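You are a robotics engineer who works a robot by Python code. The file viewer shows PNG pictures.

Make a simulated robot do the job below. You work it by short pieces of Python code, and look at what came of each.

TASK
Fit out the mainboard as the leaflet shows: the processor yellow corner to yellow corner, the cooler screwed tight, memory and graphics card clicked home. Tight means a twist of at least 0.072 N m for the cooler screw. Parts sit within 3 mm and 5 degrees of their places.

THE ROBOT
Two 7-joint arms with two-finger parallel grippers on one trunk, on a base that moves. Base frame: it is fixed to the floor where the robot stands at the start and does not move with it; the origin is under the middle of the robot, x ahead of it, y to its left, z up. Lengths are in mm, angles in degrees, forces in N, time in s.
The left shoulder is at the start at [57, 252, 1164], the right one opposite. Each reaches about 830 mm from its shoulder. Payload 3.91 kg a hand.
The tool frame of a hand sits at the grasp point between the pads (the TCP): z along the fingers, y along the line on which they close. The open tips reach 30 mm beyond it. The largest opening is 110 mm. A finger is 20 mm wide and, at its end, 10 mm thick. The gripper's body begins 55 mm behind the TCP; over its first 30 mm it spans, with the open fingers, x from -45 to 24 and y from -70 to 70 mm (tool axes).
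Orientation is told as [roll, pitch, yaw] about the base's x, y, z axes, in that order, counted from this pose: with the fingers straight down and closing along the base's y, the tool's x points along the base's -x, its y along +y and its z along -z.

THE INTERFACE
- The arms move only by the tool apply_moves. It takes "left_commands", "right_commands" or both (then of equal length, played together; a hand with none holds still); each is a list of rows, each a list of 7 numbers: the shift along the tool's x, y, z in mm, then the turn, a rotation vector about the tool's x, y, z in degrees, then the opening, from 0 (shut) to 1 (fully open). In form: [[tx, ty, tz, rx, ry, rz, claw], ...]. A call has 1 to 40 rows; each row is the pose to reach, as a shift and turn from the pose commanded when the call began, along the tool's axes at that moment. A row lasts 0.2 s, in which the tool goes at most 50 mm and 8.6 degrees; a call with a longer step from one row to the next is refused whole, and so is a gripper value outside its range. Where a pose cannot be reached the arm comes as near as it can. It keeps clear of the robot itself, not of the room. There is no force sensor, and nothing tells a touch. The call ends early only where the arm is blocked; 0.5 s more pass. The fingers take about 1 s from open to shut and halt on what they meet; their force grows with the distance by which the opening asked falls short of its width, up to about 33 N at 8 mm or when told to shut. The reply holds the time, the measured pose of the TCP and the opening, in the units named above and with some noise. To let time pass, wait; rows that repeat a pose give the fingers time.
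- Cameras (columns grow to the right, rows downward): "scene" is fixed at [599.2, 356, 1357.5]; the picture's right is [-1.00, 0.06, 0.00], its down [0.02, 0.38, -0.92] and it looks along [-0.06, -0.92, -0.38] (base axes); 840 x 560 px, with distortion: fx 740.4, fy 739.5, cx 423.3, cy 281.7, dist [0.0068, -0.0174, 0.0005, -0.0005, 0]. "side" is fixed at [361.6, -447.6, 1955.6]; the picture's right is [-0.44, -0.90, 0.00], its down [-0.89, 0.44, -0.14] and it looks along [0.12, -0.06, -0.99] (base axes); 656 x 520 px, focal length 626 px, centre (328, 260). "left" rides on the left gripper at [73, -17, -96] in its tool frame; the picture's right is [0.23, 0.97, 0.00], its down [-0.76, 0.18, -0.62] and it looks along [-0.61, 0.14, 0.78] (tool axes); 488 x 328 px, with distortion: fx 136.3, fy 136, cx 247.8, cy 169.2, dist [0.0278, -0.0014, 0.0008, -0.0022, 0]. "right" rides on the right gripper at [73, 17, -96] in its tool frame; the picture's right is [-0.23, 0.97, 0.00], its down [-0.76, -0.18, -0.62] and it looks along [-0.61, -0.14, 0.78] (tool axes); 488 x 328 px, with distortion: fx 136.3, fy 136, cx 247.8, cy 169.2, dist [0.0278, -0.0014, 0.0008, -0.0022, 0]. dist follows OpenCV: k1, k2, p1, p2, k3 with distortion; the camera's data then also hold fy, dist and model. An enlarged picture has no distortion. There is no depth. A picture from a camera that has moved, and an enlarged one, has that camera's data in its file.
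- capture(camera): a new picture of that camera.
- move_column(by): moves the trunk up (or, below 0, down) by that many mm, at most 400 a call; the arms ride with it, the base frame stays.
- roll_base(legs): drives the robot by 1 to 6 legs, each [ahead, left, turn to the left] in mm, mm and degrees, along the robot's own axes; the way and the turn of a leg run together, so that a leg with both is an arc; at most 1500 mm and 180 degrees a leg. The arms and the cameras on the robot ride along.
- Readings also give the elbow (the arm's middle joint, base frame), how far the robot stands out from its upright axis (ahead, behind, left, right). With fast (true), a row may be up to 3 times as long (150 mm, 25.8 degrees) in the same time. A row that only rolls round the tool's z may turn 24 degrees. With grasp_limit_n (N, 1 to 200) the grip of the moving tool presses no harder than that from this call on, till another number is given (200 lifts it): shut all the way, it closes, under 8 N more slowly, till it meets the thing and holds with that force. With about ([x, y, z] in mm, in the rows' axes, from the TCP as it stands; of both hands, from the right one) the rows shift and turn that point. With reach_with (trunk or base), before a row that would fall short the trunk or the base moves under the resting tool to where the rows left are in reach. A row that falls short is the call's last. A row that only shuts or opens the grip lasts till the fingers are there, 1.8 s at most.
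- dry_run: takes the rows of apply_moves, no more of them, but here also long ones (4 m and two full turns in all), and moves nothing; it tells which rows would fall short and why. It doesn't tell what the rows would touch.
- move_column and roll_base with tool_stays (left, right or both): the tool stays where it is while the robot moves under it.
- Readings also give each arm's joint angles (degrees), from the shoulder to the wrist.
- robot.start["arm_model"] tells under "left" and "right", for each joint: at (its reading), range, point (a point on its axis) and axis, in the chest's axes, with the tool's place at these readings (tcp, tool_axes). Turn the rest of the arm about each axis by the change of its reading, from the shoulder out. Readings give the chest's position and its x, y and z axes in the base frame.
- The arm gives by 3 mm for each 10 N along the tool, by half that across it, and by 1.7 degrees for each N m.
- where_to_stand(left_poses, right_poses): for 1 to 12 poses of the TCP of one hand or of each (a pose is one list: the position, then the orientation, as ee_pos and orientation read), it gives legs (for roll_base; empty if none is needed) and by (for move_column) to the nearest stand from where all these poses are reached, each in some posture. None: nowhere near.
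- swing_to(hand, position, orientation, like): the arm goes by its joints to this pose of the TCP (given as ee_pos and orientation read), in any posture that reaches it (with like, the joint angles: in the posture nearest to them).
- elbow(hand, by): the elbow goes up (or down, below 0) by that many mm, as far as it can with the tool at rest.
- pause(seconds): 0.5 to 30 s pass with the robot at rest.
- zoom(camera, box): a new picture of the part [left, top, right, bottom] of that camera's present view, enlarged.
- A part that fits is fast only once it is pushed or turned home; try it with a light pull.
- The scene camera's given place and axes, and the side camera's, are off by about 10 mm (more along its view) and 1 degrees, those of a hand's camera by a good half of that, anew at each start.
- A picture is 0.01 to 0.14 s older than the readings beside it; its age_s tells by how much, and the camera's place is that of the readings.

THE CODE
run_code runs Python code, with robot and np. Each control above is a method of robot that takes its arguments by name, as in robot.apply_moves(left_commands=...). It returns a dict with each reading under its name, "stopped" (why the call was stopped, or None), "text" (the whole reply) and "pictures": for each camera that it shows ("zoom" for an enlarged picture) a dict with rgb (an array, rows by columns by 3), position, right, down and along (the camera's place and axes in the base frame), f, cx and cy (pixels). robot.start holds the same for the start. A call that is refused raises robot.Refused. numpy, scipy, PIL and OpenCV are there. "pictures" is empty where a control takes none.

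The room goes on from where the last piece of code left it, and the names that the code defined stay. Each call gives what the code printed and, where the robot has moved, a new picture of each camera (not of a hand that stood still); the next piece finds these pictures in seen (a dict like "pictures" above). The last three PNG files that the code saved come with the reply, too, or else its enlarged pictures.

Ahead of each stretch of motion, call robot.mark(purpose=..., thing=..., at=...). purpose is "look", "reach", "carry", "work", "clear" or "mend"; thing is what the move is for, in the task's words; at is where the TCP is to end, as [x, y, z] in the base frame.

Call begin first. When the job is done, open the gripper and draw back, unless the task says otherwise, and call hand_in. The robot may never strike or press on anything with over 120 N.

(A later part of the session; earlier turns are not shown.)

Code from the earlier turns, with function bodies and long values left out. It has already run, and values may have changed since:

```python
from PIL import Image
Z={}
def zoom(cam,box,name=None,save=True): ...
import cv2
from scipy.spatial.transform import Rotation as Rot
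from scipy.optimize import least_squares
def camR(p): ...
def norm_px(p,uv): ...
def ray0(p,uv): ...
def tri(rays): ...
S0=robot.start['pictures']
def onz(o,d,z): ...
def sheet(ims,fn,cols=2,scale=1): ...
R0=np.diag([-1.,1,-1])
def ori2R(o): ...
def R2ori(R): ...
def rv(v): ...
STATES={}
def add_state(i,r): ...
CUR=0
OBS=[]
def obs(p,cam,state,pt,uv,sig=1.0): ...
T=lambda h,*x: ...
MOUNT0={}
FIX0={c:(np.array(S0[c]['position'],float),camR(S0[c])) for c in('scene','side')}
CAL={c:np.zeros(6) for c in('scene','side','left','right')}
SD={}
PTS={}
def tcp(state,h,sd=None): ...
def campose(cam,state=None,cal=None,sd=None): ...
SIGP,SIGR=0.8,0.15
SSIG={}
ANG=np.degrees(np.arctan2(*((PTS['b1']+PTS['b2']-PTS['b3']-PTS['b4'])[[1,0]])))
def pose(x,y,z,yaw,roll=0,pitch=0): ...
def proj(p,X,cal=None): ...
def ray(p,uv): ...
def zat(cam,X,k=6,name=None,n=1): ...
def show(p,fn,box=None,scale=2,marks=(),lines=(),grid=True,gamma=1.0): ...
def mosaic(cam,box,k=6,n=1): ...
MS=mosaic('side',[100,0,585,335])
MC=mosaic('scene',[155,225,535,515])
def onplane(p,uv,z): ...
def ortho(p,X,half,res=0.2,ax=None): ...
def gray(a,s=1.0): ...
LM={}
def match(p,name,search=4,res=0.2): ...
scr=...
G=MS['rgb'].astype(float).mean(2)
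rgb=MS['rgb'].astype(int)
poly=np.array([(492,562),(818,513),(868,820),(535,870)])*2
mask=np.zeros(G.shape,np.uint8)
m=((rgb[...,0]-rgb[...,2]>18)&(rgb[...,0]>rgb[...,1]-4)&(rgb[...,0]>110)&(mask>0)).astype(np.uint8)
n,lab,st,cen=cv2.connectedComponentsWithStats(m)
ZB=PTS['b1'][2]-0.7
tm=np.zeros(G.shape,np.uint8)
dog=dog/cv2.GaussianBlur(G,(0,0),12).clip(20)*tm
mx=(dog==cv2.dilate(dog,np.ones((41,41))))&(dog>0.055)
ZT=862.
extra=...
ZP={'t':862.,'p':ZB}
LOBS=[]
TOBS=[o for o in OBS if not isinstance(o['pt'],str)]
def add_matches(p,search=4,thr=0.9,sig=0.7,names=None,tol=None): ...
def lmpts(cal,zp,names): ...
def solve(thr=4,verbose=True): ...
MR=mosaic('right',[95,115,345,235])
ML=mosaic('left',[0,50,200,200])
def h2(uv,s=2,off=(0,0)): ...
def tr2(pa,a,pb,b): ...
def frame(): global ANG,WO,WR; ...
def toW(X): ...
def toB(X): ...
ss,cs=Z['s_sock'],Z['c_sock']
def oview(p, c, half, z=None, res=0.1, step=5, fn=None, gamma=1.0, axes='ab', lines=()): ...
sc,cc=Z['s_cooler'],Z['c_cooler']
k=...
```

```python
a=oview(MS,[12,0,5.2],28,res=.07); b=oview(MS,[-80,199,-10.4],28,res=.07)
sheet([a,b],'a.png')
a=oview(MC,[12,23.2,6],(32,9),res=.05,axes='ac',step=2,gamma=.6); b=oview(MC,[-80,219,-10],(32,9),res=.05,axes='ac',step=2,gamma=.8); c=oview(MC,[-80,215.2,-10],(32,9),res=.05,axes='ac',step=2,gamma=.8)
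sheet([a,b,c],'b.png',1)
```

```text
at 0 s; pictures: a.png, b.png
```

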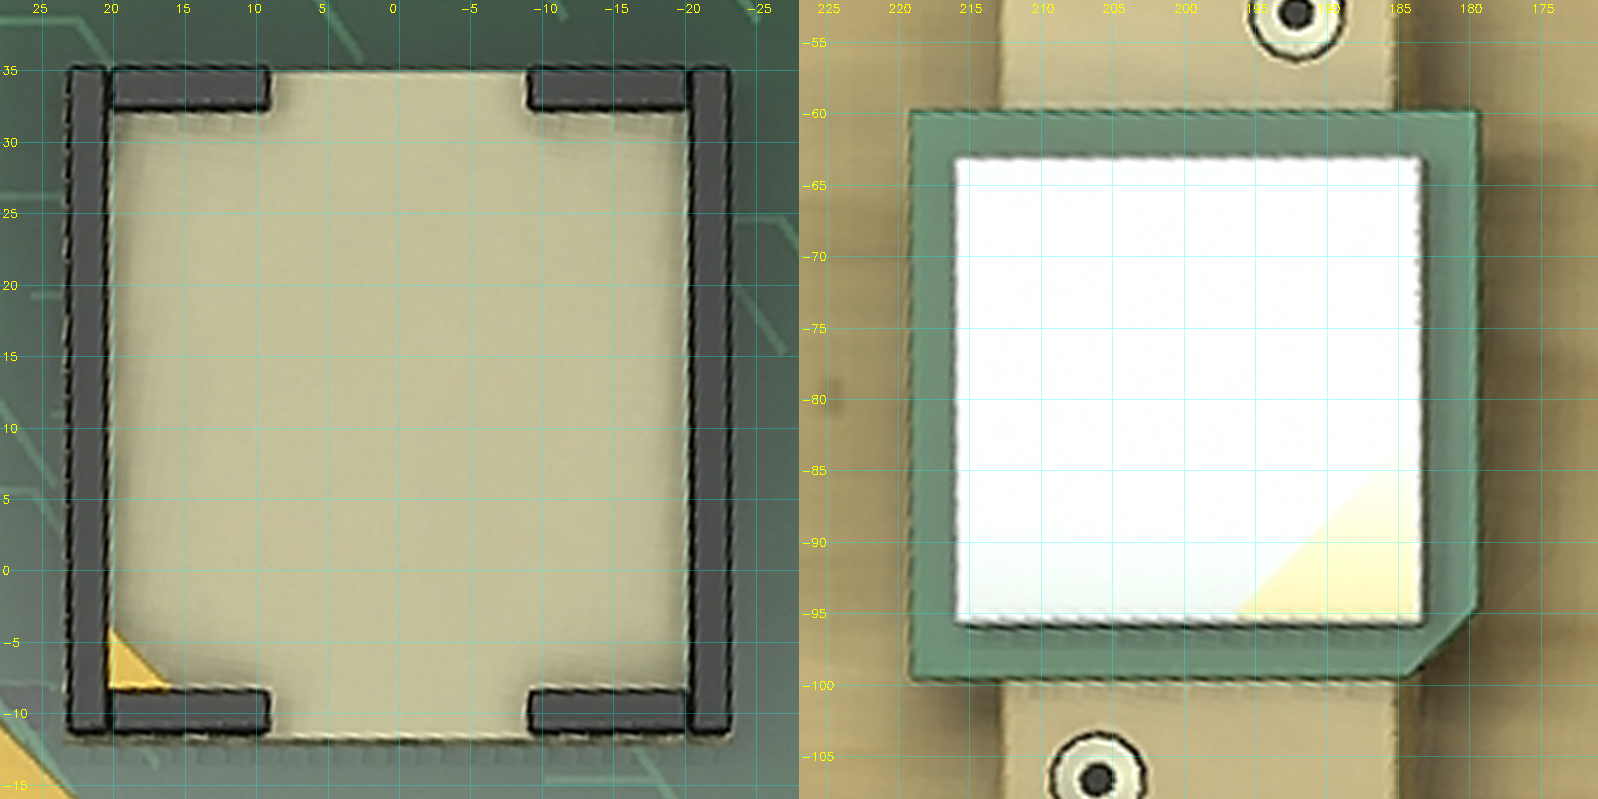

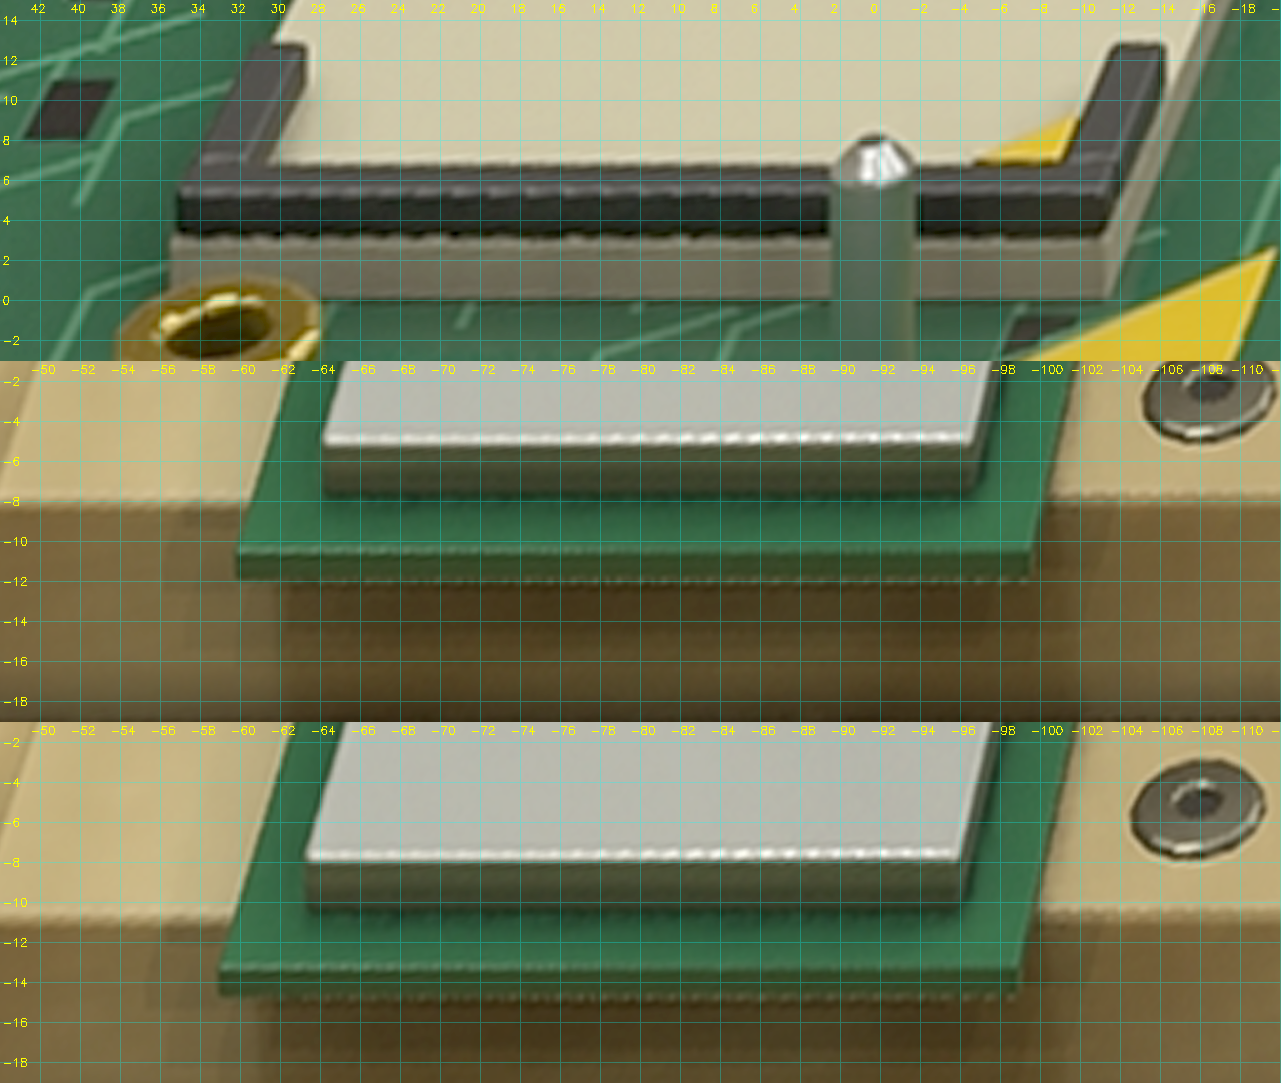

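```python
sc,cc=Z['s_rack'],Z['c_rack']
for k,(a,b) in dict(r1_farR=((505,376),(689,209)),r1_nearR=((508,389),(709,211)),r1_farL=((226,419),(631,355)),r1_nearL=((227,432),(652,357)),r2_farR=((477,246),(503,195)),r2_nearL=((203,300),(450,340)),r2_farL=((202,287),(429,339)),gPCB_R=((511,50),(286,63)),brk_far=((161,93),(152,212)),brk_near=((167,131),(212,217)),shr_R=((466,87),(311,99)),shr_L=((189,131),(222,231)),rackNL=((181,497),(714,499)),rackFL=((107,72),(49,412))).items():
    X,e=tr2(sc,a,cc,b); print(k,toW(X),np.round(e[0],2))
a=oview(MS,[345,-180,-8],(120,30),res=.15,step=10); b=oview(MS,[335,-90,-19],(60,30),res=.075,step=5)
sheet([a,b],'a.png',1)
AM=robot.start['arm_model']
def fk(h,q):
    m=AM[h]; R=np.eye(3);t=np.zeros(3);pts=[];axs=[]
    for i in range(7):
        p=np.array(m['point'][i]);ax=np.array(m['axis'][i]);ax=ax/np.linalg.norm(ax)
        pts.append(R@p+t);axs.append(R@ax)
        Ri=rv(ax*(q[i]-m['at'][i])); t=R@(p-Ri@p)+t; R=R@Ri
    u,s,vt=np.linalg.svd(np.array(m['tool_axes']).T)
    return R@np.array(m['tcp'])+t,R@u@vt,np.array(pts),np.array(axs)
CH0=(np.array(robot.start['chest position']),np.array(robot.start['chest axes']).T)
for h in('left','right'):
    P,R,pts,_=fk(h,AM[h]['at']); print(CH0[0]+CH0[1]@P,R2ori(CH0[1]@R),CH0[0]+CH0[1]@pts[3])
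for uv in [(88,134),(316,98),(35,0),(308,0)]:
    p=dict(S0['side']);p['cam']='side';p['state']=0; print(toW(onplane(p,uv,860)))
pc=dict(S0['scene']);pc['cam']='scene';pc['state']=0
pl=dict(S0['left']);pl['cam']='left';pl['state']=0
for b_ in (120,130,140,150): o,d=ray(pc,(131,162)); o=toW(o);d=d@WR; print(o+d*(b_-o[1])/d[1])
print(toW(onplane(p,(577,273),860)),toW(onplane(p,(90,348),860)),toW(onplane(p,(520,0),860)))
print('floor sheet',[toW(onplane(Z['r0_board']|{},(0,0),0)) is None])
pr=dict(S0['right']);pr['cam']='right';pr['state']=0
for uv in [(189,14),(248,22),(245,69),(195,63),(196,92),(290,97),(127,59)]: print(uv,toW(onplane(pr,uv,0)))
print(toW([0,0,0]),toW(onplane(p,(268,472),30)),toW(campose('scene')[0]),toW(campose('side')[0]))
```

```text
r1_farR [ -61.71 -342.07   20.11] 0.14
r1_nearR [ -67.83 -342.3    19.9 ] 0.38
r1_farL [ -61.69 -216.98   20.34] 0.06
r1_nearL [ -67.7  -216.32   20.58] 0.28
r2_farR [  -2.08 -341.46   20.05] 0.05
r2_nearL [  -8.   -216.73   20.28] 0.38
r2_farL [  -1.82 -217.48   19.69] 0.16
gPCB_R [  74.54 -361.9    52.18] 0.67
brk_far [  78.4  -206.68   56.48] 0.12
brk_near [  60.8  -206.2    56.71] 0.35
shr_R [  61.91 -340.82   47.94] 1.05
shr_L [  61.1  -217.72   48.2 ] 0.8
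rackNL [ -89.35 -198.72  -14.57] 0.38
rackFL [ 109.03 -198.92   -6.41] 0.29
[ 361.33  -61.2  1185.78] [-0.02  0.    0.03] [ 367.04  234.7  1288.04]
[ 338.87 -446.5  1180.37] [-0.04 -0.07  0.02] [  56.98 -554.6  1305.21]
[244.27 396.54 -24.15]
[248.95 -20.15 -24.15]
[517.65 467.74 -24.15]
[440.65 -34.41 -24.15]
[300.82 120.   276.19]
[294.16 130.   278.84]
[287.5  140.   281.48]
[280.85 150.   284.12]
[-138.63 -423.54  -24.15] [-137.08  431.66  -24.15] [ 380.65 -425.71  -24.15]
floor sheet [False]
(189, 14) [-487.95 -354.11 -884.15]
(248, 22) [-486.03    8.35 -884.15]
(245, 69) [-251.58    3.07 -884.15]
(195, 63) [-255.59 -360.08 -884.15]
(196, 92) [ -70.24 -384.37 -884.15]
(290, 97) [ -95.14  386.81 -884.15]
(127, 59) [-232.68 -831.58 -884.15]
[-674.43  347.52 -884.15] [-530.12  254.87 -854.15] [-209.92  887.22  478.93] [-200.96   32.44 1063.1 ]
at 0 s; pictures: a.png
```

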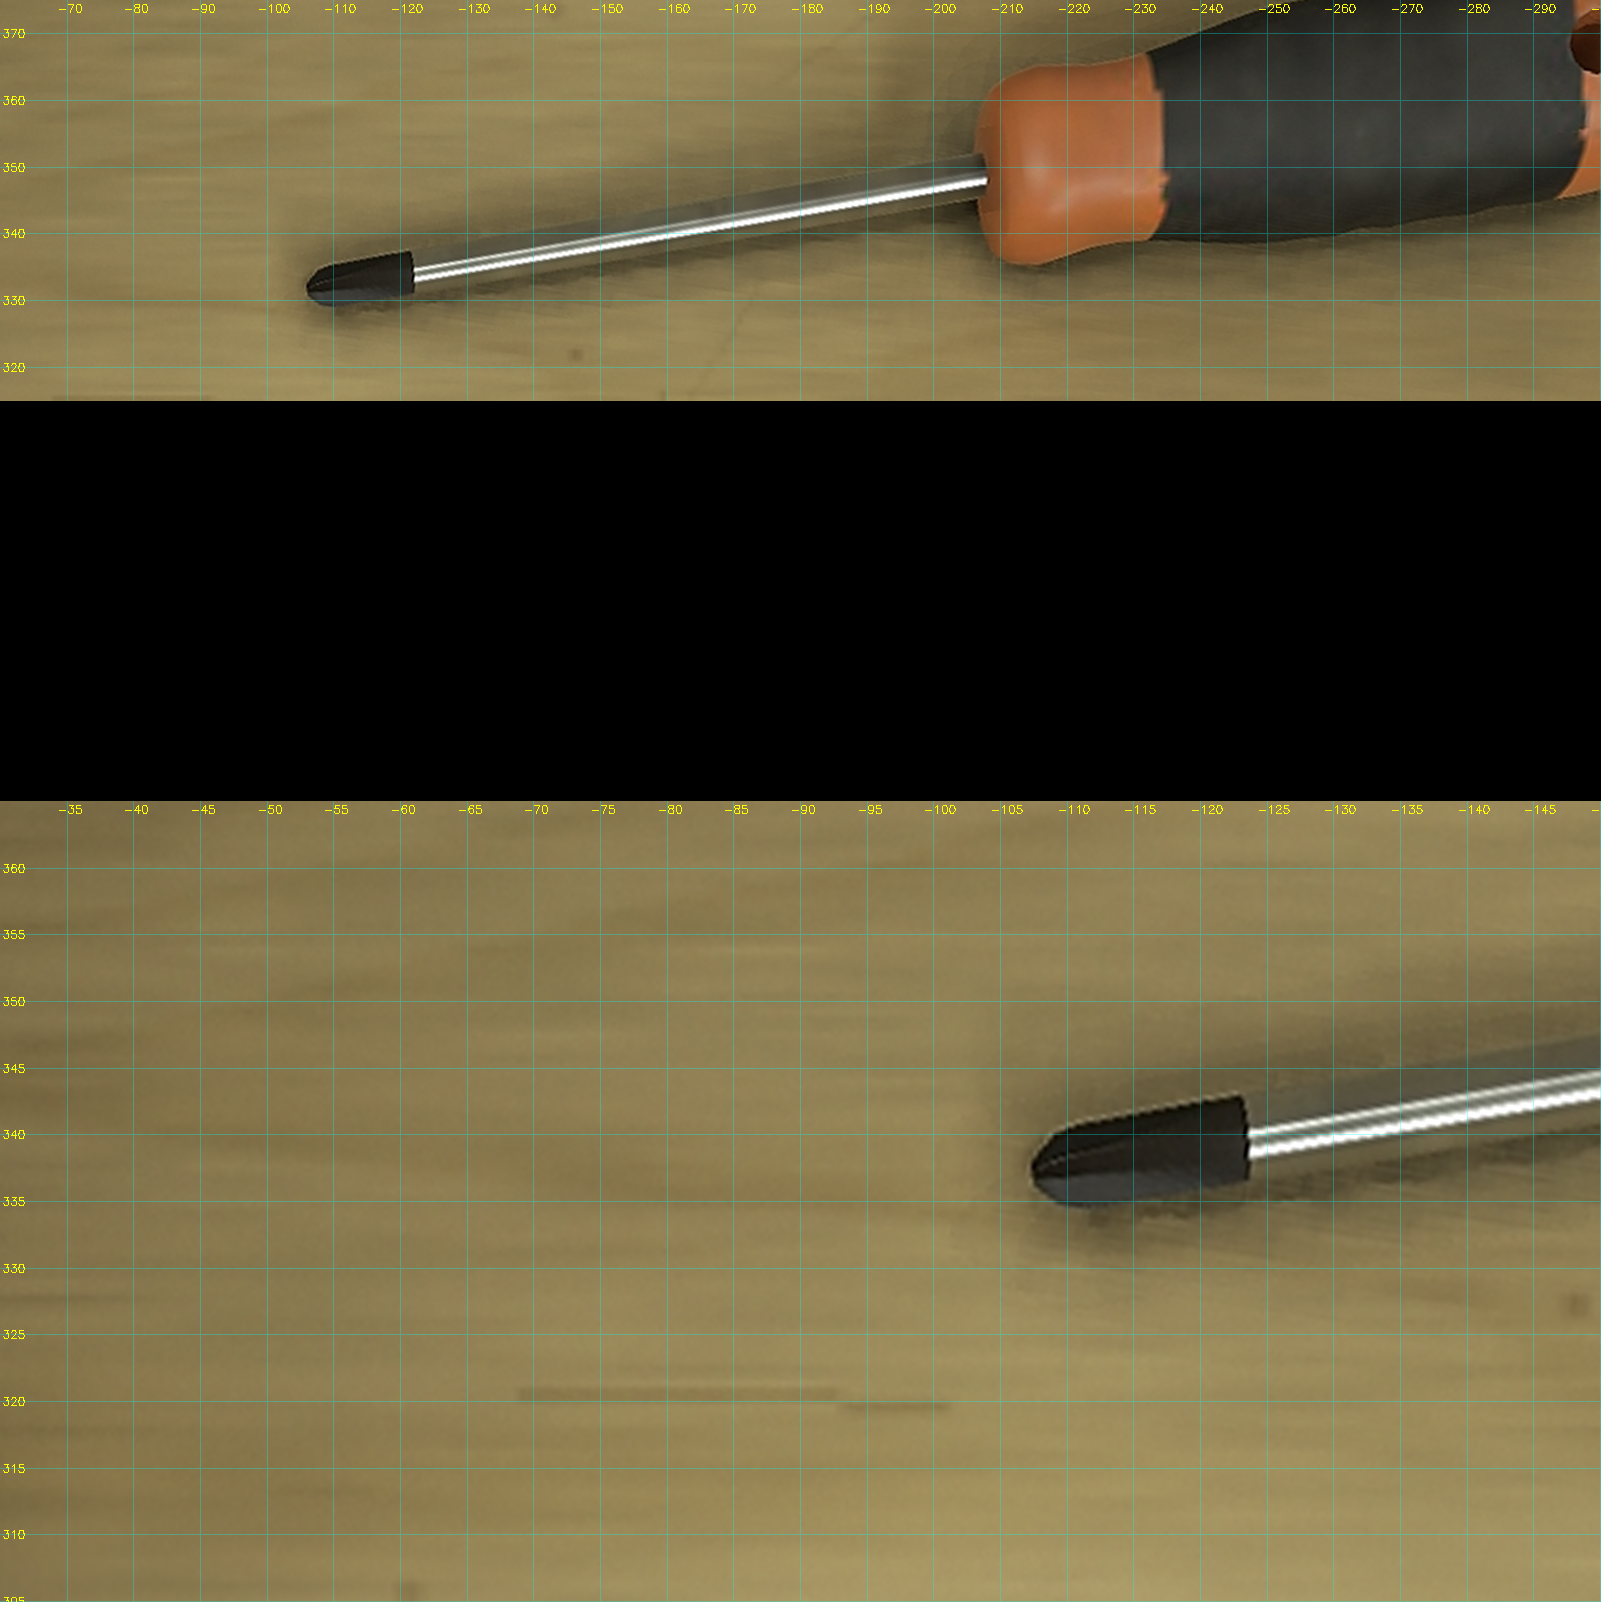

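```python
def ik(h,P,R,q0,w=0.002,qref=None):
    rg=np.array(AM[h]['range']); mid=rg.mean(1); hw=(rg[:,1]-rg[:,0])/2
    def f(q):
        p,r,_,_=fk(h,q)
        return np.r_[p-P,200*Rot.from_matrix(r@R.T).as_rotvec(),(3*((q-mid)/hw)**3 if qref is None else 0.02*(q-qref))]
    s=least_squares(f,np.clip(q0,rg[:,0]+.1,rg[:,1]-.1),bounds=(rg[:,0],rg[:,1]),max_nfev=60)
    return s.x,np.linalg.norm(s.fun[:6]),np.minimum(s.x-rg[:,0],rg[:,1]-s.x)
def Rw(yaw): return rv([0,0,yaw])@R0    # tool axes in bench frame, fingers down
def test(stand,lst):
    a0,b0,hd=stand; Rb=rv([0,0,hd]); Pc=np.array([a0,b0,-ZP['p']])+Rb@CH0[0]; Rc=Rb@CH0[1]
    for nm,h,P,R in lst:
        q0=np.array(AM[h]['at']); best=None
        for qq in (q0,np.array([60,40,-40,90,-60,60,0.]) if h=='left' else np.array([60,40,-40,90,60,-60,0.]),):
            q,e,mg=ik(h,Rc.T@(np.array(P)-Pc),Rc.T@R,qq)
            if best is None or e<best[1]-.3: best=(q,e,mg)
        q,e,mg=best; el=Pc+Rc@fk(h,q)[2][3]
        print('%-10s %s err %.1f'%(nm,h[0],e),np.round(q),'elbow',np.round(el))
lst=[('cpu','left',(-80,199,20),Rw(0)),('sock','left',(12,0,36),Rw(-90)),('cool','left',(140,271,30),Rw(-114)),('coolup','left',(140,271,100),Rw(-114)),('screw','left',(60,274,28),Rw(-90)),('post','left',(-3,-45,50),Rw(-90)),('drive','left',(-3,-45,200),Rw(0)),('drive','left',(27,45,200),Rw(0)),
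('drv','right',(352,-228,5),Rw(80)),('drv-','right',(352,-228,5),Rw(-100)),('ram','right',(-65,-279,35),Rw(90)),('slot','right',(-74,0,50),Rw(90)),('slot','right',(-74,0,50),Rw(-90)),('gpu','right',(70,-279,60),Rw(90))]
for st in [(-380,20,0),(-350,40,0),(-370,60,17)]:
    print(st);test(st,lst)
a=zoom('right',[175,5,265,75]);b=zoom('side',[385,330,475,400]);sheet([a['rgb'],b['rgb']],'a.png')
```

```text
(-380, 20, 0)
cpu        l err 0.1 [ 109.   49. -101.  143. -104.   84.  -85.] elbow [-84. 505. 252.]
sock       l err 6.2 [ 119.   10. -104.  107.  -90.   76. -172.] elbow [ 10. 299. 302.]
cool       l err 0.0 [111.  46. -96.  98. -93.  82. 118.] elbow [-71. 492. 263.]
coolup     l err 0.0 [121.  47. -97.  99. -86.  87. 118.] elbow [-74. 493. 305.]
screw      l err 0.0 [107.  55. -93. 117. -97.  84. 152.] elbow [-111.  529.  252.]
post       l err 0.1 [ 117.    3. -100.  102.  -89.   80. -172.] elbow [ 11. 259. 292.]
drive      l err 0.0 [135.   4. -92.  99. -70.  87. -86.] elbow [-10. 264. 397.]
drive      l err 0.0 [134.  19. -93. 107. -71.  88. -93.] elbow [-17. 350. 390.]
drv        r err 26.9 [104.   4. -63.  11.  62. -80. -74.] elbow [   9. -231.  236.]
drv-       r err 26.9 [101.  -0.   1.  11.  -1. -83. 100.] elbow [   9. -230.  236.]
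ram        r err 0.1 [-22. 117.  27. 142.  84. -62. -20.] elbow [-185. -522.  373.]
slot       r err 0.0 [ 117.   16. -100.  127.   87.  -80.   21.] elbow [   6. -293.  293.]
slot       r err 50.3 [  71.   16.  -61.  126.   61. -115.  172.] elbow [ -73. -298.   67.]
gpu        r err 0.0 [-34. 127.  44. 115. 100. -65. -38.] elbow [-124. -484.  375.]
(-350, 40, 0)
cpu        l err 10.3 [ 111.   43. -105.  144. -103.   82.  -77.] elbow [-28. 496. 258.]
sock       l err 0.1 [ 117.    7. -102.  108.  -91.   78. -169.] elbow [ 41. 301. 289.]
cool       l err 0.0 [111.  47. -96. 105. -94.  82. 125.] elbow [-44. 515. 263.]
coolup     l err 0.0 [121.  47. -97. 106. -86.  87. 124.] elbow [-47. 516. 306.]
screw      l err 0.1 [106.  55. -92. 123. -99.  85. 159.] elbow [-80. 548. 248.]
post       l err 0.1 [ 117.   -1.  -99.  103.  -89.   80. -166.] elbow [ 39. 256. 292.]
drive      l err 0.0 [135.   0. -90. 100. -69.  86. -81.] elbow [ 18. 263. 400.]
drive      l err 0.0 [135.  16. -92. 110. -70.  87. -87.] elbow [ 15. 353. 394.]
drv        r err 5.3 [104.   6. -62.  12.  62. -84. -76.] elbow [  38. -223.  234.]
drv-       r err 5.3 [101.   3. -18.  12.  18. -87. 100.] elbow [  38. -221.  234.]
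ram        r err 9.4 [-12. 112.  15. 144.  84. -62. -25.] elbow [-190. -517.  370.]
slot       r err 0.0 [ 118.   17. -101.  134.   86.  -80.   26.] elbow [  33. -284.  295.]
slot       r err 59.7 [  66.   20.  -59.  134.   60. -115.  172.] elbow [ -67. -303.   50.]
gpu        r err 0.0 [-29. 123.  38. 121.  98. -64. -37.] elbow [-123. -483.  379.]
(-370, 60, 17)
cpu        l err 0.0 [ 115.   21. -104.  127.  -98.   79.  -90.] elbow [-108.  499.  275.]
sock       l err 0.2 [ 104.  -15.  -90.   85. -100.   92.  172.] elbow [-60. 300. 222.]
cool       l err 0.0 [113.  15. -99.  78. -89.  80. 112.] elbow [-91. 469. 270.]
coolup     l err 0.0 [ 122.   15. -100.   80.  -81.   84.  112.] elbow [-94. 470. 318.]
screw      l err 0.0 [ 113.   25. -100.  101.  -92.   80.  149.] elbow [-121.  518.  271.]
post       l err 0.2 [  96.  -23.  -82.   79. -109.  101.  172.] elbow [-73. 252. 191.]
drive      l err 0.1 [136. -22. -89.  76. -68.  87. -99.] elbow [-81. 254. 392.]
drive      l err 0.0 [ 135.   -8.  -91.   86.  -69.   88. -104.] elbow [-75. 336. 392.]
drv        r err 0.0 [102.  47. -83.  52.  85. -84. -59.] elbow [  56. -309.  232.]
drv-       r err 0.1 [-57. 137.  49.  52. 119. -68. 117.] elbow [  68. -290.  299.]
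ram        r err 28.4 [ 74. 116. -76. 144.  87. -64. -43.] elbow [-232. -488.  361.]
slot       r err 13.4 [-49. 146.  63. 144.  88. -69.  33.] elbow [  76. -239.  352.]
slot       r err 67.9 [-21. 147.  33. 141. 115. -38. 172.] elbow [  20. -260.  465.]
gpu        r err 0.0 [ 37. 107. -30. 128.  94. -67. -42.] elbow [-141. -470.  369.]
at 0 s; pictures: a.png
```

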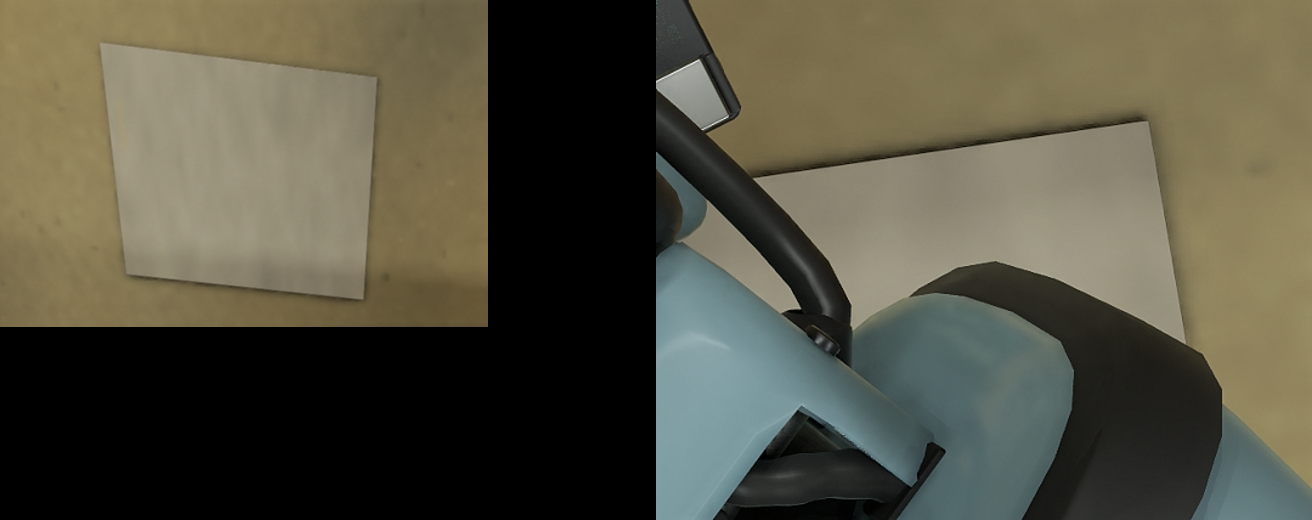

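```python
a=dict(a);b=dict(b);a.update(cam='right',state=0);b.update(cam='side',state=0)
print(tr2(a,(127,274),b,(492,121)))
def rel(h,P,R,base=None):
    P0,Q0=STATES[(CUR,h)] if base is None else base
    return list(np.r_[Q0.T@(P-P0),np.degrees(Rot.from_matrix(Q0.T@R).as_rotvec())])
for st in [(-430,60,0),(-430,20,0),(-400,40,0),(-420,40,8)]:
    Rb=rv([0,0,st[2]]); P=Rb.T@(np.array([352,-228,5+ZP['p']])-[st[0],st[1],0]); R=Rb.T@Rw(80)
    r=robot.dry_run(right_commands=[rel('right',P,R)+[1.0]]); print(st,P,r['text'])
    r=robot.where_to_stand(right_poses=[list(P)+list(R2ori(R))]); print('   ',r['text'])
print(r.keys())
```

```text
(array([ 193.42, -797.15,    3.98]), [np.float64(1.0366943653312495), np.float64(1.0366943653312208)])
(-430, 60, 0) [ 782.   -288.    889.15] right hand would fall short: row 1 (row 1: joint 1, 2 at its end (1 is at the shoulder); short by 162.0 mm and 23.0 degrees; no clear posture reaches the last pose from here; it does with the base 200.0 mm ahead and 0.0 to the left; with reach_with the robot looks for a place from which the rows are in reach)
    legs: [[225.0, 0.0, 0.0]]
by: 0.0
(-430, 20, 0) [ 782.   -248.    889.15] right hand would fall short: row 1 (row 1: joint 1, 2 at its end (1 is at the shoulder); short by 176.0 mm and 25.0 degrees; no clear posture reaches the last pose from here; it does with the base 200.0 mm ahead and 0.0 to the left; with reach_with the robot looks for a place from which the rows are in reach)
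    legs: [[225.0, 0.0, 0.0]]
by: 0.0
(-400, 40, 0) [ 752.   -268.    889.15] right hand would fall short: row 1 (row 1: joint 1, 2 at its end (1 is at the shoulder); short by 136.0 mm and 20.0 degrees; no clear posture reaches the last pose from here; it does with the base 100.0 mm ahead and 0.0 to the left and the trunk moved by -150.0; with reach_with the robot looks for a place from which the rows are in reach)
    legs: [[225.0, 0.0, 0.0]]
by: 0.0
(-420, 40, 8) [ 727.19 -372.83  889.15] right hand would fall short: row 1 (row 1: joint 1, 2 at its end (1 is at the shoulder); short by 85.0 mm and 12.0 degrees; no clear posture reaches the last pose from here; it does with the base 100.0 mm ahead and 0.0 to the left; it does with the tool turned by [-9.0, -29.0, 0.0] degrees about the base axes; with reach_with the robot looks for a place from which the rows are in reach)
    legs: [[150.0, 0.0, 0.0]]
by: -100.0
dict_keys(['stopped', 'text', 'legs', 'by', 'pictures'])
at 0 s; pictures: scene, side
```

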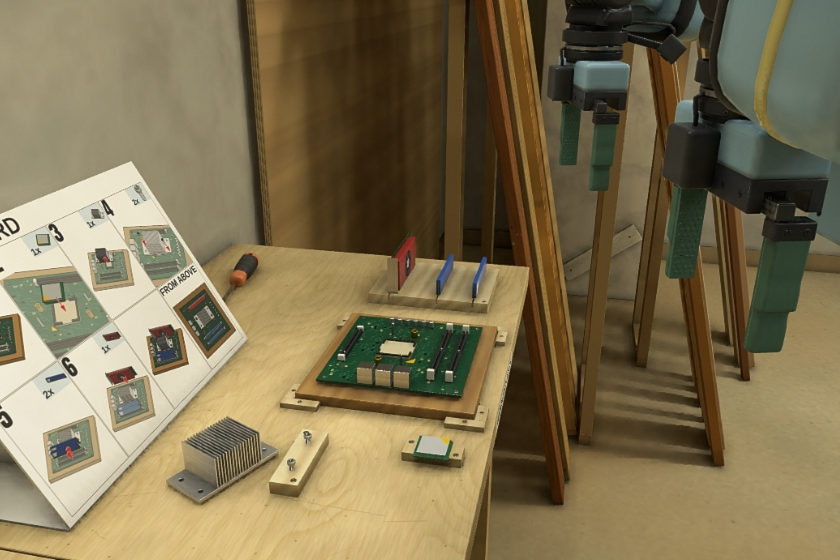

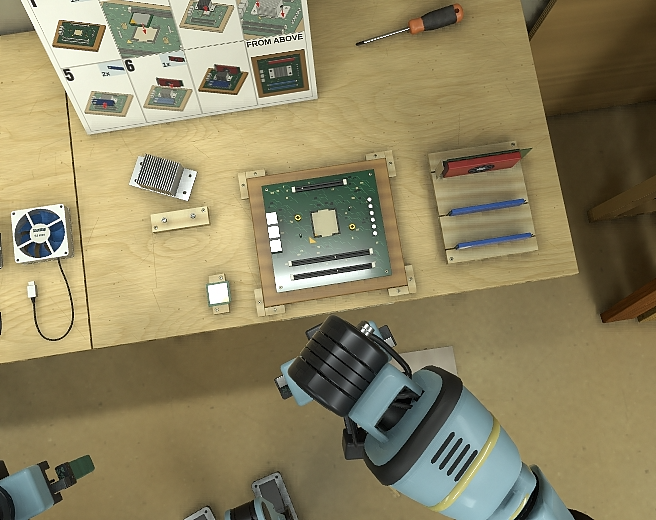

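```python
def Rh(phi,up=1):
    z=np.array([np.cos(np.radians(phi)),np.sin(np.radians(phi)),0]);x=np.array([0,0,up*1.]);return np.c_[x,np.cross(z,x),z]
lst=[('cpu','left',(-80,199,20),Rw(90)),('sock','left',(12,0,36),Rw(0)),('sock','left',(12,0,36),Rw(90)),('cool','left',(140,271,30),Rw(66)),('screw','left',(60,274,28),Rw(90)),('post','left',(-3,-45,50),Rw(90)),('drive','left',(-3,-45,200),Rw(90)),('drive','left',(27,45,200),Rw(90)),
('drv','right',(352,-228,5),Rw(80)),('drvup','right',(340,-228,80),Rw(80)),('ho45','right',(40,-60,215),Rh(45)),('ho70','right',(40,-60,215),Rh(70)),('ho-45','right',(40,-60,215),Rh(45,-1)),('hoL','left',(40,-60,280),Rw(45))]
for st in [(-375,20,12),(-360,10,8),(-375,-10,12)]:
    print(st);test(st,lst)
```

```text
(-375, 20, 12)
cpu        l err 0.1 [ 113.   35. -103.  133. -101.   81.   -2.] elbow [-122.  500.  264.]
sock       l err 0.0 [ 115.   -3. -100.   95.  -90.   80.  -94.] elbow [-38. 300. 279.]
sock       l err 0.0 [ 115.   -3. -100.   95.  -90.   80.   -4.] elbow [-38. 300. 279.]
cool       l err 0.0 [113.  27. -99.  84. -90.  81. -69.] elbow [-95. 466. 269.]
screw      l err 0.0 [113.  37. -99. 106. -94.  81. -33.] elbow [-131.  511.  268.]
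post       l err 0.0 [116. -10. -98.  91. -88.  81.  -1.] elbow [-38. 259. 285.]
drive      l err 0.0 [136.  -9. -91.  88. -69.  87.  -5.] elbow [-59. 259. 398.]
drive      l err 0.0 [135.   5. -93.  96. -70.  87. -12.] elbow [-64. 340. 396.]
drv        r err 0.0 [103.  31. -82.  38.  82. -85. -61.] elbow [  53. -298.  228.]
drvup      r err 0.1 [-55. 145.  61.  50. 112. -79. -57.] elbow [  49. -319.  318.]
ho45       r err 57.5 [ 91.  77. -90. 144. 131.  30. 118.] elbow [-107. -506.  239.]
ho70       r err 3.8 [ 51.  80. -39. 144. 123.   1. 132.] elbow [-146. -521.  223.]
ho-45      r err 57.4 [ 75.  77. -73. 144. -45. -27. 112.] elbow [-115. -507.  220.]
hoL        l err 0.1 [143. -15. -89.  68. -61.  94. -63.] elbow [-80. 222. 433.]
(-360, 10, 8)
cpu        l err 0.1 [ 111.   42. -103.  140. -103.   82.    1.] elbow [-102.  503.  257.]
sock       l err 0.0 [ 116.    3. -101.  104.  -91.   79.  -88.] elbow [ -6. 303. 284.]
sock       l err 0.0 [ 116.    3. -101.  104.  -91.   79.    2.] elbow [ -6. 303. 284.]
cool       l err 0.0 [113.  37. -98.  94. -92.  81. -65.] elbow [-81. 481. 268.]
screw      l err 0.0 [111.  46. -98. 113. -95.  82. -31.] elbow [-120.  520.  264.]
post       l err 0.0 [117.  -4. -99.  99. -89.  80.   5.] elbow [ -4. 259. 291.]
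drive      l err 0.0 [136.  -3. -91.  97. -69.  86.   1.] elbow [-27. 263. 401.]
drive      l err 0.0 [135.  11. -92. 104. -70.  87.  -6.] elbow [-35. 347. 396.]
drv        r err 0.0 [104.  25. -82.  37.  82. -85. -60.] elbow [  54. -303.  228.]
drvup      r err 0.0 [113.  31. -89.  49.  89. -89. -54.] elbow [  50. -334.  273.]
ho45       r err 55.6 [ 97.  68. -96. 144. 137.  35. 111.] elbow [ -85. -507.  231.]
ho70       r err 3.4 [ 94.  76. -84. 144. 128.   7. 128.] elbow [-121. -530.  244.]
ho-45      r err 55.6 [ 76.  68. -73. 144. -34. -29.  98.] elbow [-102. -508.  190.]
hoL        l err 0.1 [143.  -7. -89.  78. -61.  93. -56.] elbow [-46. 235. 438.]
(-375, -10, 12)
cpu        l err 0.1 [ 111.   41. -102.  135. -101.   82.   -7.] elbow [-148.  496.  260.]
sock       l err 0.0 [ 116.    2. -100.  100.  -90.   79.  -94.] elbow [-41. 299. 282.]
sock       l err 0.0 [ 116.    2. -100.  100.  -90.   79.   -4.] elbow [-41. 299. 282.]
cool       l err 0.0 [113.  31. -98.  84. -90.  81. -72.] elbow [-106.  451.  268.]
screw      l err 0.0 [112.  41. -98. 105. -94.  81. -37.] elbow [-148.  497.  266.]
post       l err 0.0 [117.  -5. -99.  96. -88.  81.  -1.] elbow [-37. 258. 290.]
drive      l err 0.0 [135.  -4. -91.  93. -69.  86.  -5.] elbow [-59. 258. 399.]
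drive      l err 0.0 [135.   9. -93.  99. -70.  87. -13.] elbow [-71. 338. 395.]
drv        r err 0.0 [104.  29. -82.  38.  82. -85. -58.] elbow [  57. -312.  228.]
drvup      r err 0.2 [-59. 147.  70.  50. 105. -82. -54.] elbow [  53. -338.  306.]
ho45       r err 55.5 [ 96.  68. -95. 144. 140.  39. 108.] elbow [ -64. -506.  229.]
ho70       r err 4.7 [ 99.  77. -90. 144. 132.  11. 125.] elbow [-102. -534.  252.]
ho-45      r err 55.4 [ 76.  67. -74. 144. -33. -34.  98.] elbow [ -80. -508.  191.]
hoL        l err 0.1 [143. -10. -89.  74. -61.  94. -62.] elbow [-77. 224. 436.]
at 0 s; pictures: none, as the robot has not moved
```

```python
LAST=robot.start; READ={0:robot.start}; CMD={}
def after(r,quiet=False):
    global CUR,LAST
    CUR+=1; add_state(CUR,r); LAST=r; READ[CUR]={k:v for k,v in r.items() if k!='pictures'}
    READ[CUR]['cams']={c:{k:v for k,v in p.items() if k!='rgb'} for c,p in r.get('pictures',{}).items()}
    if r['stopped']: print('STOPPED',r['stopped'])
    if not quiet:
        for h in('left','right'):
            P,R=STATES[(CUR,h)]; print(h,'W',toW(P),'ori',R2ori(WR.T@R),'w',r[h+'_gripper_width'],'q',r[h+'_joint angles'])
        print('t',r['t'],'chest',r['chest position'])
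    return r
x,y,hd=robot.start['robot x, y, heading']
tgt=toB([-370,5,0]); turn=ANG+12-hd
d=rv([0,0,-(hd+turn/2)])@np.array([tgt[0]-x,tgt[1]-y,0]); print(d,turn,tgt)
robot.mark(purpose='reach',thing='processor',at=[float(v) for v in toB([-79.75,199.2,20])])
r=after(robot.roll_base(legs=[[float(d[0]),float(d[1]),float(turn)]])); print(r['text'])
```

```text
[ 208.96 -408.86    0.  ] -5.622291443155796 [ 187.91 -417.95  884.15]
left W [ -2.82  26.89 301.35] ori [ 0.    0.   12.32] w 110.1 q [134.6, 2.0, -74.2, 92.8, -68.0, 104.5, -83.5]
right W [  56.7  -354.17  297.65] ori [ 0.    0.   12.22] w 109.9 q [36.3, 113.8, 9.3, 114.0, 120.7, -99.3, 25.9]
t 4.5 chest [229.4, -416.5, 1171.1]
t: 4.5
left_ee_pos: [544.8, -507.0, 1185.5]
left_orientation: [0.0, 0.0, -5.1]
left_gripper_width: 110.1
left_joint angles: [134.6, 2.0, -74.2, 92.8, -68.0, 104.5, -83.5]
left_elbow: [577.8, -212.5, 1286.6]
right_ee_pos: [487.5, -888.4, 1181.8]
right_orientation: [0.0, 0.0, -5.2]
right_gripper_width: 109.9
right_joint angles: [36.3, 113.8, 9.3, 114.0, 120.7, -99.3, 25.9]
right_elbow: [195.1, -971.0, 1308.3]
trunk travel left (down, up): [-425.0, 89.0]
robot x, y, heading: [194.2, -412.9, -5.2]
stands out: [441.0, 280.0, 315.0, 632.0]
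chest position: [229.4, -416.5, 1171.1]
chest axes: [[0.9094, -0.0823, -0.4078], [0.0902, 0.9959, 0.0002], [0.4061, -0.037, 0.9131]]
at 4 s; pictures: scene, right, left, side
```

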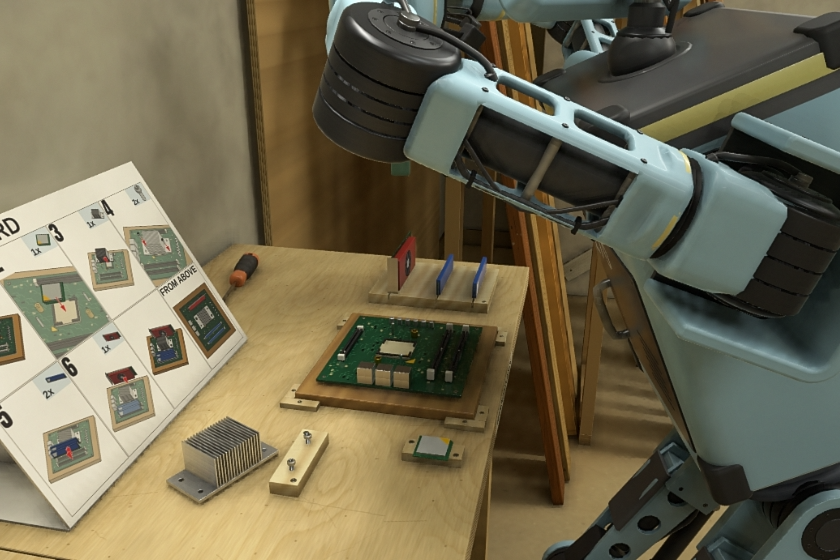

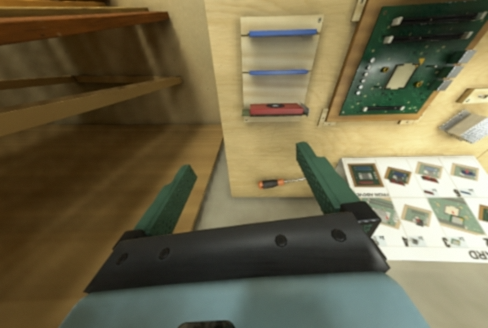

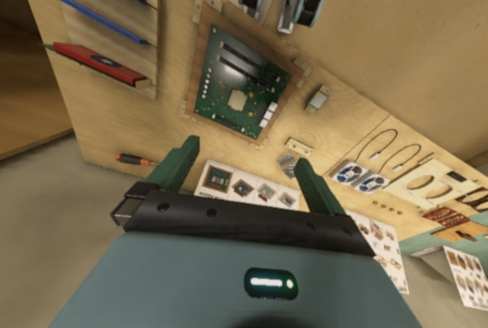

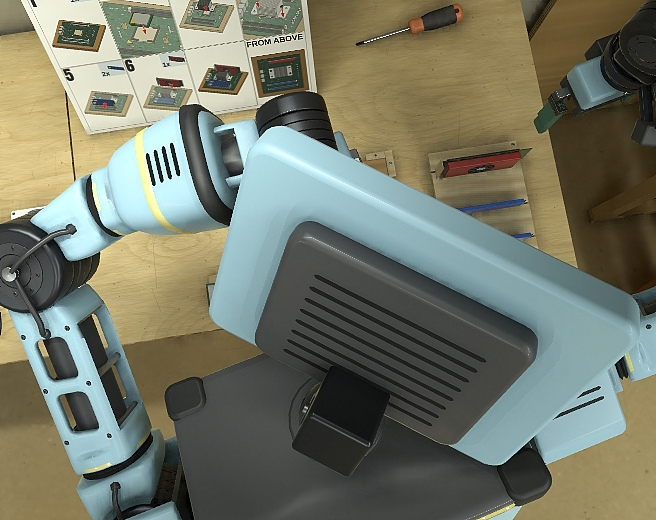

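```python
HM={}
def locate(h,box=(0,0,488,230),k=3,search=4,thr=0.88,dosolve=True,verbose=False,sig=0.35):
    p=mosaic(h,box,k); HM[h]=p
    out=add_matches(p,search,thr,sig,tol=2.0)
    if dosolve:
        if solve(verbose=False): solve(verbose=False)
        if verbose: solve()
        frame()
        P,R=tcp(CUR,h); print(h,len(out),'marks; TCP W',toW(P),'ori',R2ori(WR.T@R),' corr',SD.get((CUR,h)))
    return p
locate('left',(20,0,380,190),4,dosolve=False);locate('right',(200,0,488,200),4,verbose=True)
for h in('left','right'):
    for s in (0,1):
        c=(S0 if s==0 else READ[s]['cams'])[h]; P,R=STATES[(s,h)]; print(h,s,R.T@(c['position']-P),np.degrees(Rot.from_matrix(MOUNT0[h][1].T@R.T@camR(c)).as_rotvec()))
show(HM['left'],'a.png',scale=1,grid=False);
```

```text
scene [ 7.02 20.57  5.7   0.22  1.97  0.38] +- [1.34 1.44 0.66 0.01 0.07 0.03]
side [-4.78  6.28 -6.95  0.22  0.32 -0.  ] +- [0.82 0.85 1.29 0.04 0.04 0.08]
left [ 7.34 -4.19 -4.69  0.05 -0.29 -0.02] +- [0.49 0.5  0.54 0.11 0.11 0.12]
right [ 5.98  8.28  7.89  0.36 -0.16 -0.07] +- [0.47 0.54 0.51 0.11 0.11 0.12]
{'t': np.float64(859.2751869560909), 'p': np.float64(883.2944955941323)} {'t': np.float64(0.7307526128628994), 'p': np.float64(0.7035723584779001)}
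(0, 'left') [-0.11 -0.64  0.09  0.01  0.01  0.07]
(0, 'right') [-0.27  0.23 -0.49  0.03  0.1  -0.04]
(1, 'left') [ 0.17 -0.03  0.58 -0.02 -0.01 -0.09]
(1, 'right') [ 0.2   0.27 -0.16 -0.   -0.09 -0.  ]
('scene', 0) 75 rms 0.14; ('right', 0) 58 rms 0.09; ('left', 0) 44 rms 0.12; ('left', 1) 91 rms 0.18; ('right', 1) 73 rms 0.13; dropped 0
tool res [('right', 0, [-1.2, -0.4]), ('left', 0, [1.0, 0.6]), ('left', 0, [-1.3, -0.3])]
right 73 marks; TCP W [  57.43 -352.42  298.35] ori [ 0.01 -0.09 12.34]  corr [ 0.2   0.27 -0.16 -0.   -0.09 -0.  ]
left 0 [ 75.47 -16.83 -96.7 ] [-0.  0.  0.]
Traceback (most recent call last):
  File "code23", line 15, in <module>
    c=(S0 if s==0 else READ[s]['cams'])[h]; P,R=STATES[(s,h)]; print(h,s,R.T@(c['position']-P),np.degrees(Rot.from_matrix(MOUNT0[h][1].T@R.T@camR(c)).as_rotvec()))
      ~~~~~~~~~~~~~~~~~~~~~~~~~~~~~~~~~^^^
KeyError: 'left'
at 4 s; pictures: 140_zoom.png, 141_zoom.png, 142_zoom.png
```

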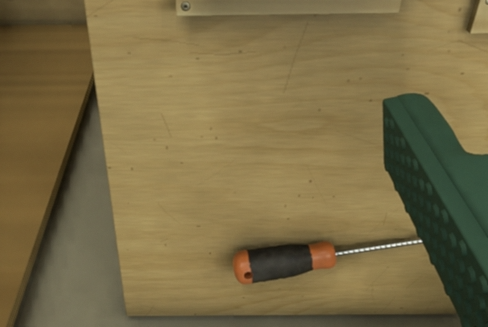

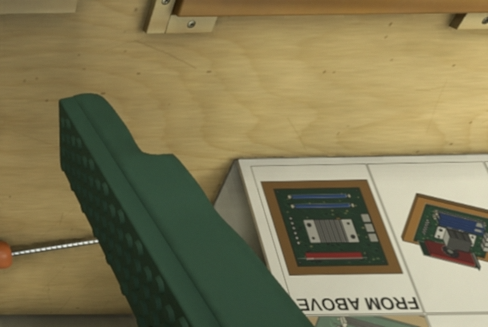

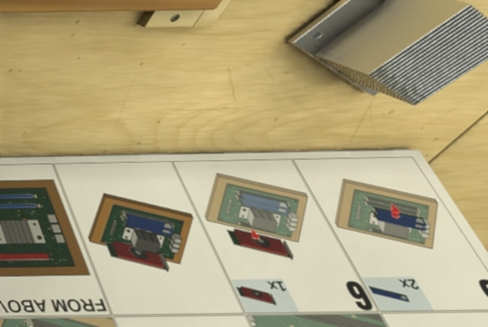

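```python
from scipy.spatial.transform import Slerp
GR={'left':1.0,'right':1.0}
def sync(h):
    P,R=tcp(CUR,h); CMD[h]=(P.copy(),R.copy())
def cw(h): return toW(CMD[h][0]),WR.T@CMD[h][1]
def aw(h):
    P,R=tcp(CUR,h); return toW(P),WR.T@R
def dense(wps,blend=40):
    # wps: list of (P,R,g) in bench axes; rounded corners
    Pw=np.array([w[0] for w in wps],float); Rs=Rot.from_matrix([w[1] for w in wps]); g=np.array([w[2] for w in wps],float)
    n=len(wps); sl=Slerp(np.arange(n),Rs)
    L=np.array([max(np.linalg.norm(Pw[i+1]-Pw[i]),200*(Rs[i].inv()*Rs[i+1]).magnitude(),1e-3) for i in range(n-1)])
    def at(u): return np.array([np.interp(u,np.arange(n),Pw[:,k]) for k in range(3)]),sl(u),np.interp(u,np.arange(n),g)
    def mix(A,B,t): return A[0]+(B[0]-A[0])*t,A[1]*Rot.from_rotvec((A[1].inv()*B[1]).as_rotvec()*t),A[2]+(B[2]-A[2])*t
    bl=[blend]*n if np.isscalar(blend) else [0]+list(blend)+[0]
    out=[];u0=0
    for i in range(1,n):
        if i<n-1:
            ua=i-min(bl[i]/L[i-1],.5 if i>1 else .9); ub=i+min(bl[i]/L[i],.5 if i<n-2 else .9)
        else: ua=ub=i
        for u in np.linspace(u0,ua,30): out.append(at(u))
        if ub>ua:
            A,B,C=at(ua),at(i),at(ub)
            for t in np.linspace(0,1,25)[1:-1]: out.append(mix(mix(A,B,t),mix(B,C,t),t))
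        u0=ub
    return out
def timed(D,v=42,w=8,wz=20,ease=(2,3),n=None):
    s=[0]
    for A,B in zip(D[:-1],D[1:]):
        r=np.degrees((A[1].inv()*B[1]).as_rotvec()); ang=np.linalg.norm(r)
        s.append(s[-1]+max(np.linalg.norm(B[0]-A[0])/v,ang/(wz if np.linalg.norm(r[:2])<1e-4*max(ang,1e-9) else w),1e-9))
    s=np.array(s); N=n or 1
    while True:
        k=np.arange(N); sp=np.minimum(1,np.minimum((k+1)/(ease[0]+1),(N-k)/(ease[1]+1)))
        if n or sp.sum()>=s[-1]-1e-6: break
        N+=1
    tt=np.cumsum(sp)/sp.sum()*s[-1]; out=[]
    for t in tt:
        j=min(max(np.searchsorted(s,t),1),len(s)-1); f=min((t-s[j-1])/(s[j]-s[j-1]),1); A,B=D[j-1],D[j]
        out.append((A[0]+(B[0]-A[0])*f,(A[1]*Rot.from_rotvec((A[1].inv()*B[1]).as_rotvec()*f)).as_matrix(),A[2]+(B[2]-A[2])*f))
    return out
def plan(h,wps,blend=40,start=None,**kw):
    P,R=cw(h); cur=(P,R,GR[h]) if start is None else start; full=[cur]
    for w in wps:
        w=list(w)+[None]*(3-len(w)); cur=(np.array(w[0],float) if w[0] is not None else cur[0],w[1] if w[1] is not None else cur[1],w[2] if w[2] is not None else cur[2]); full.append(cur)
    return timed(dense(full,blend),**kw)
def rows(h,poses): return [[float(x) for x in rel(h,toB(P),WR@R,CMD[h])]+[float(np.clip(g,0,1))] for P,R,g in poses]
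def dry(**pl):
    r=robot.dry_run(**{h+'_commands':rows(h,p) for h,p in pl.items()}); print('dry:',r['text'][:700]); return r
def run(quiet=False,kw={},**pl):
    n=max(len(p) for p in pl.values()); pl={h:list(p)+[p[-1]]*(n-len(p)) for h,p in pl.items()}
    r=robot.apply_moves(**{h+'_commands':rows(h,p) for h,p in pl.items()},**kw)
    for h,p in pl.items(): CMD[h]=(toB(p[-1][0]),WR@p[-1][1]); GR[h]=p[-1][2]
    after(r,True)
    for h in pl:
        P,R=aw(h); Pc,Rc=cw(h)
        if not quiet: print(h,n,'rows; W',P,'ori',R2ori(R),'minus cmd',P-Pc,np.degrees(Rot.from_matrix(R@Rc.T).as_rotvec()),'w',r[h+'_gripper_width'],'q',np.round(r[h+'_joint angles']).tolist(),'t',r['t'])
    if 'short' in r['text'] or 'back' in r['text']: print(r['text'])
    return r
def mark(purpose,thing,P): robot.mark(purpose=purpose,thing=thing,at=[round(float(v),1) for v in toB(P)])
sync('left');sync('right')
Xc=onplane(MS,proj(MS,PTS['p0']),0)
sc,cc=Z['s_cpu'],Z['c_cpu']
lid=[toW(tr2(sc,a,cc,b)[0]) for a,b in (((214,197),(245,345)),((389,169),(300,192)),((413,343),(564,224)),((238,371),(518,380)))]
CPU=np.mean(lid,0);print(CPU)
p=plan('left',[([CPU[0],CPU[1],95],Rw(90),44/110),([CPU[0],CPU[1],36],)],blend=50,wz=8)
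print(len(p));dry(left=p)
mark('reach','processor',[CPU[0],CPU[1],20])
r=run(left=p); print(r['pictures'].keys())
```

```text
[-80.01 199.49  -7.87]
14
dry: every row is in reach
left 14 rows; W [-80.28 199.37  36.01] ori [ 0.1   0.1  89.94] minus cmd [-0.27 -0.12  0.01] [-0.1   0.1  -0.06] w 43.8 q [123.0, 35.0, -110.0, 136.0, -96.0, 74.0, -2.0] t 7.6
dict_keys([])
at 8 s; pictures: scene, left, side
```

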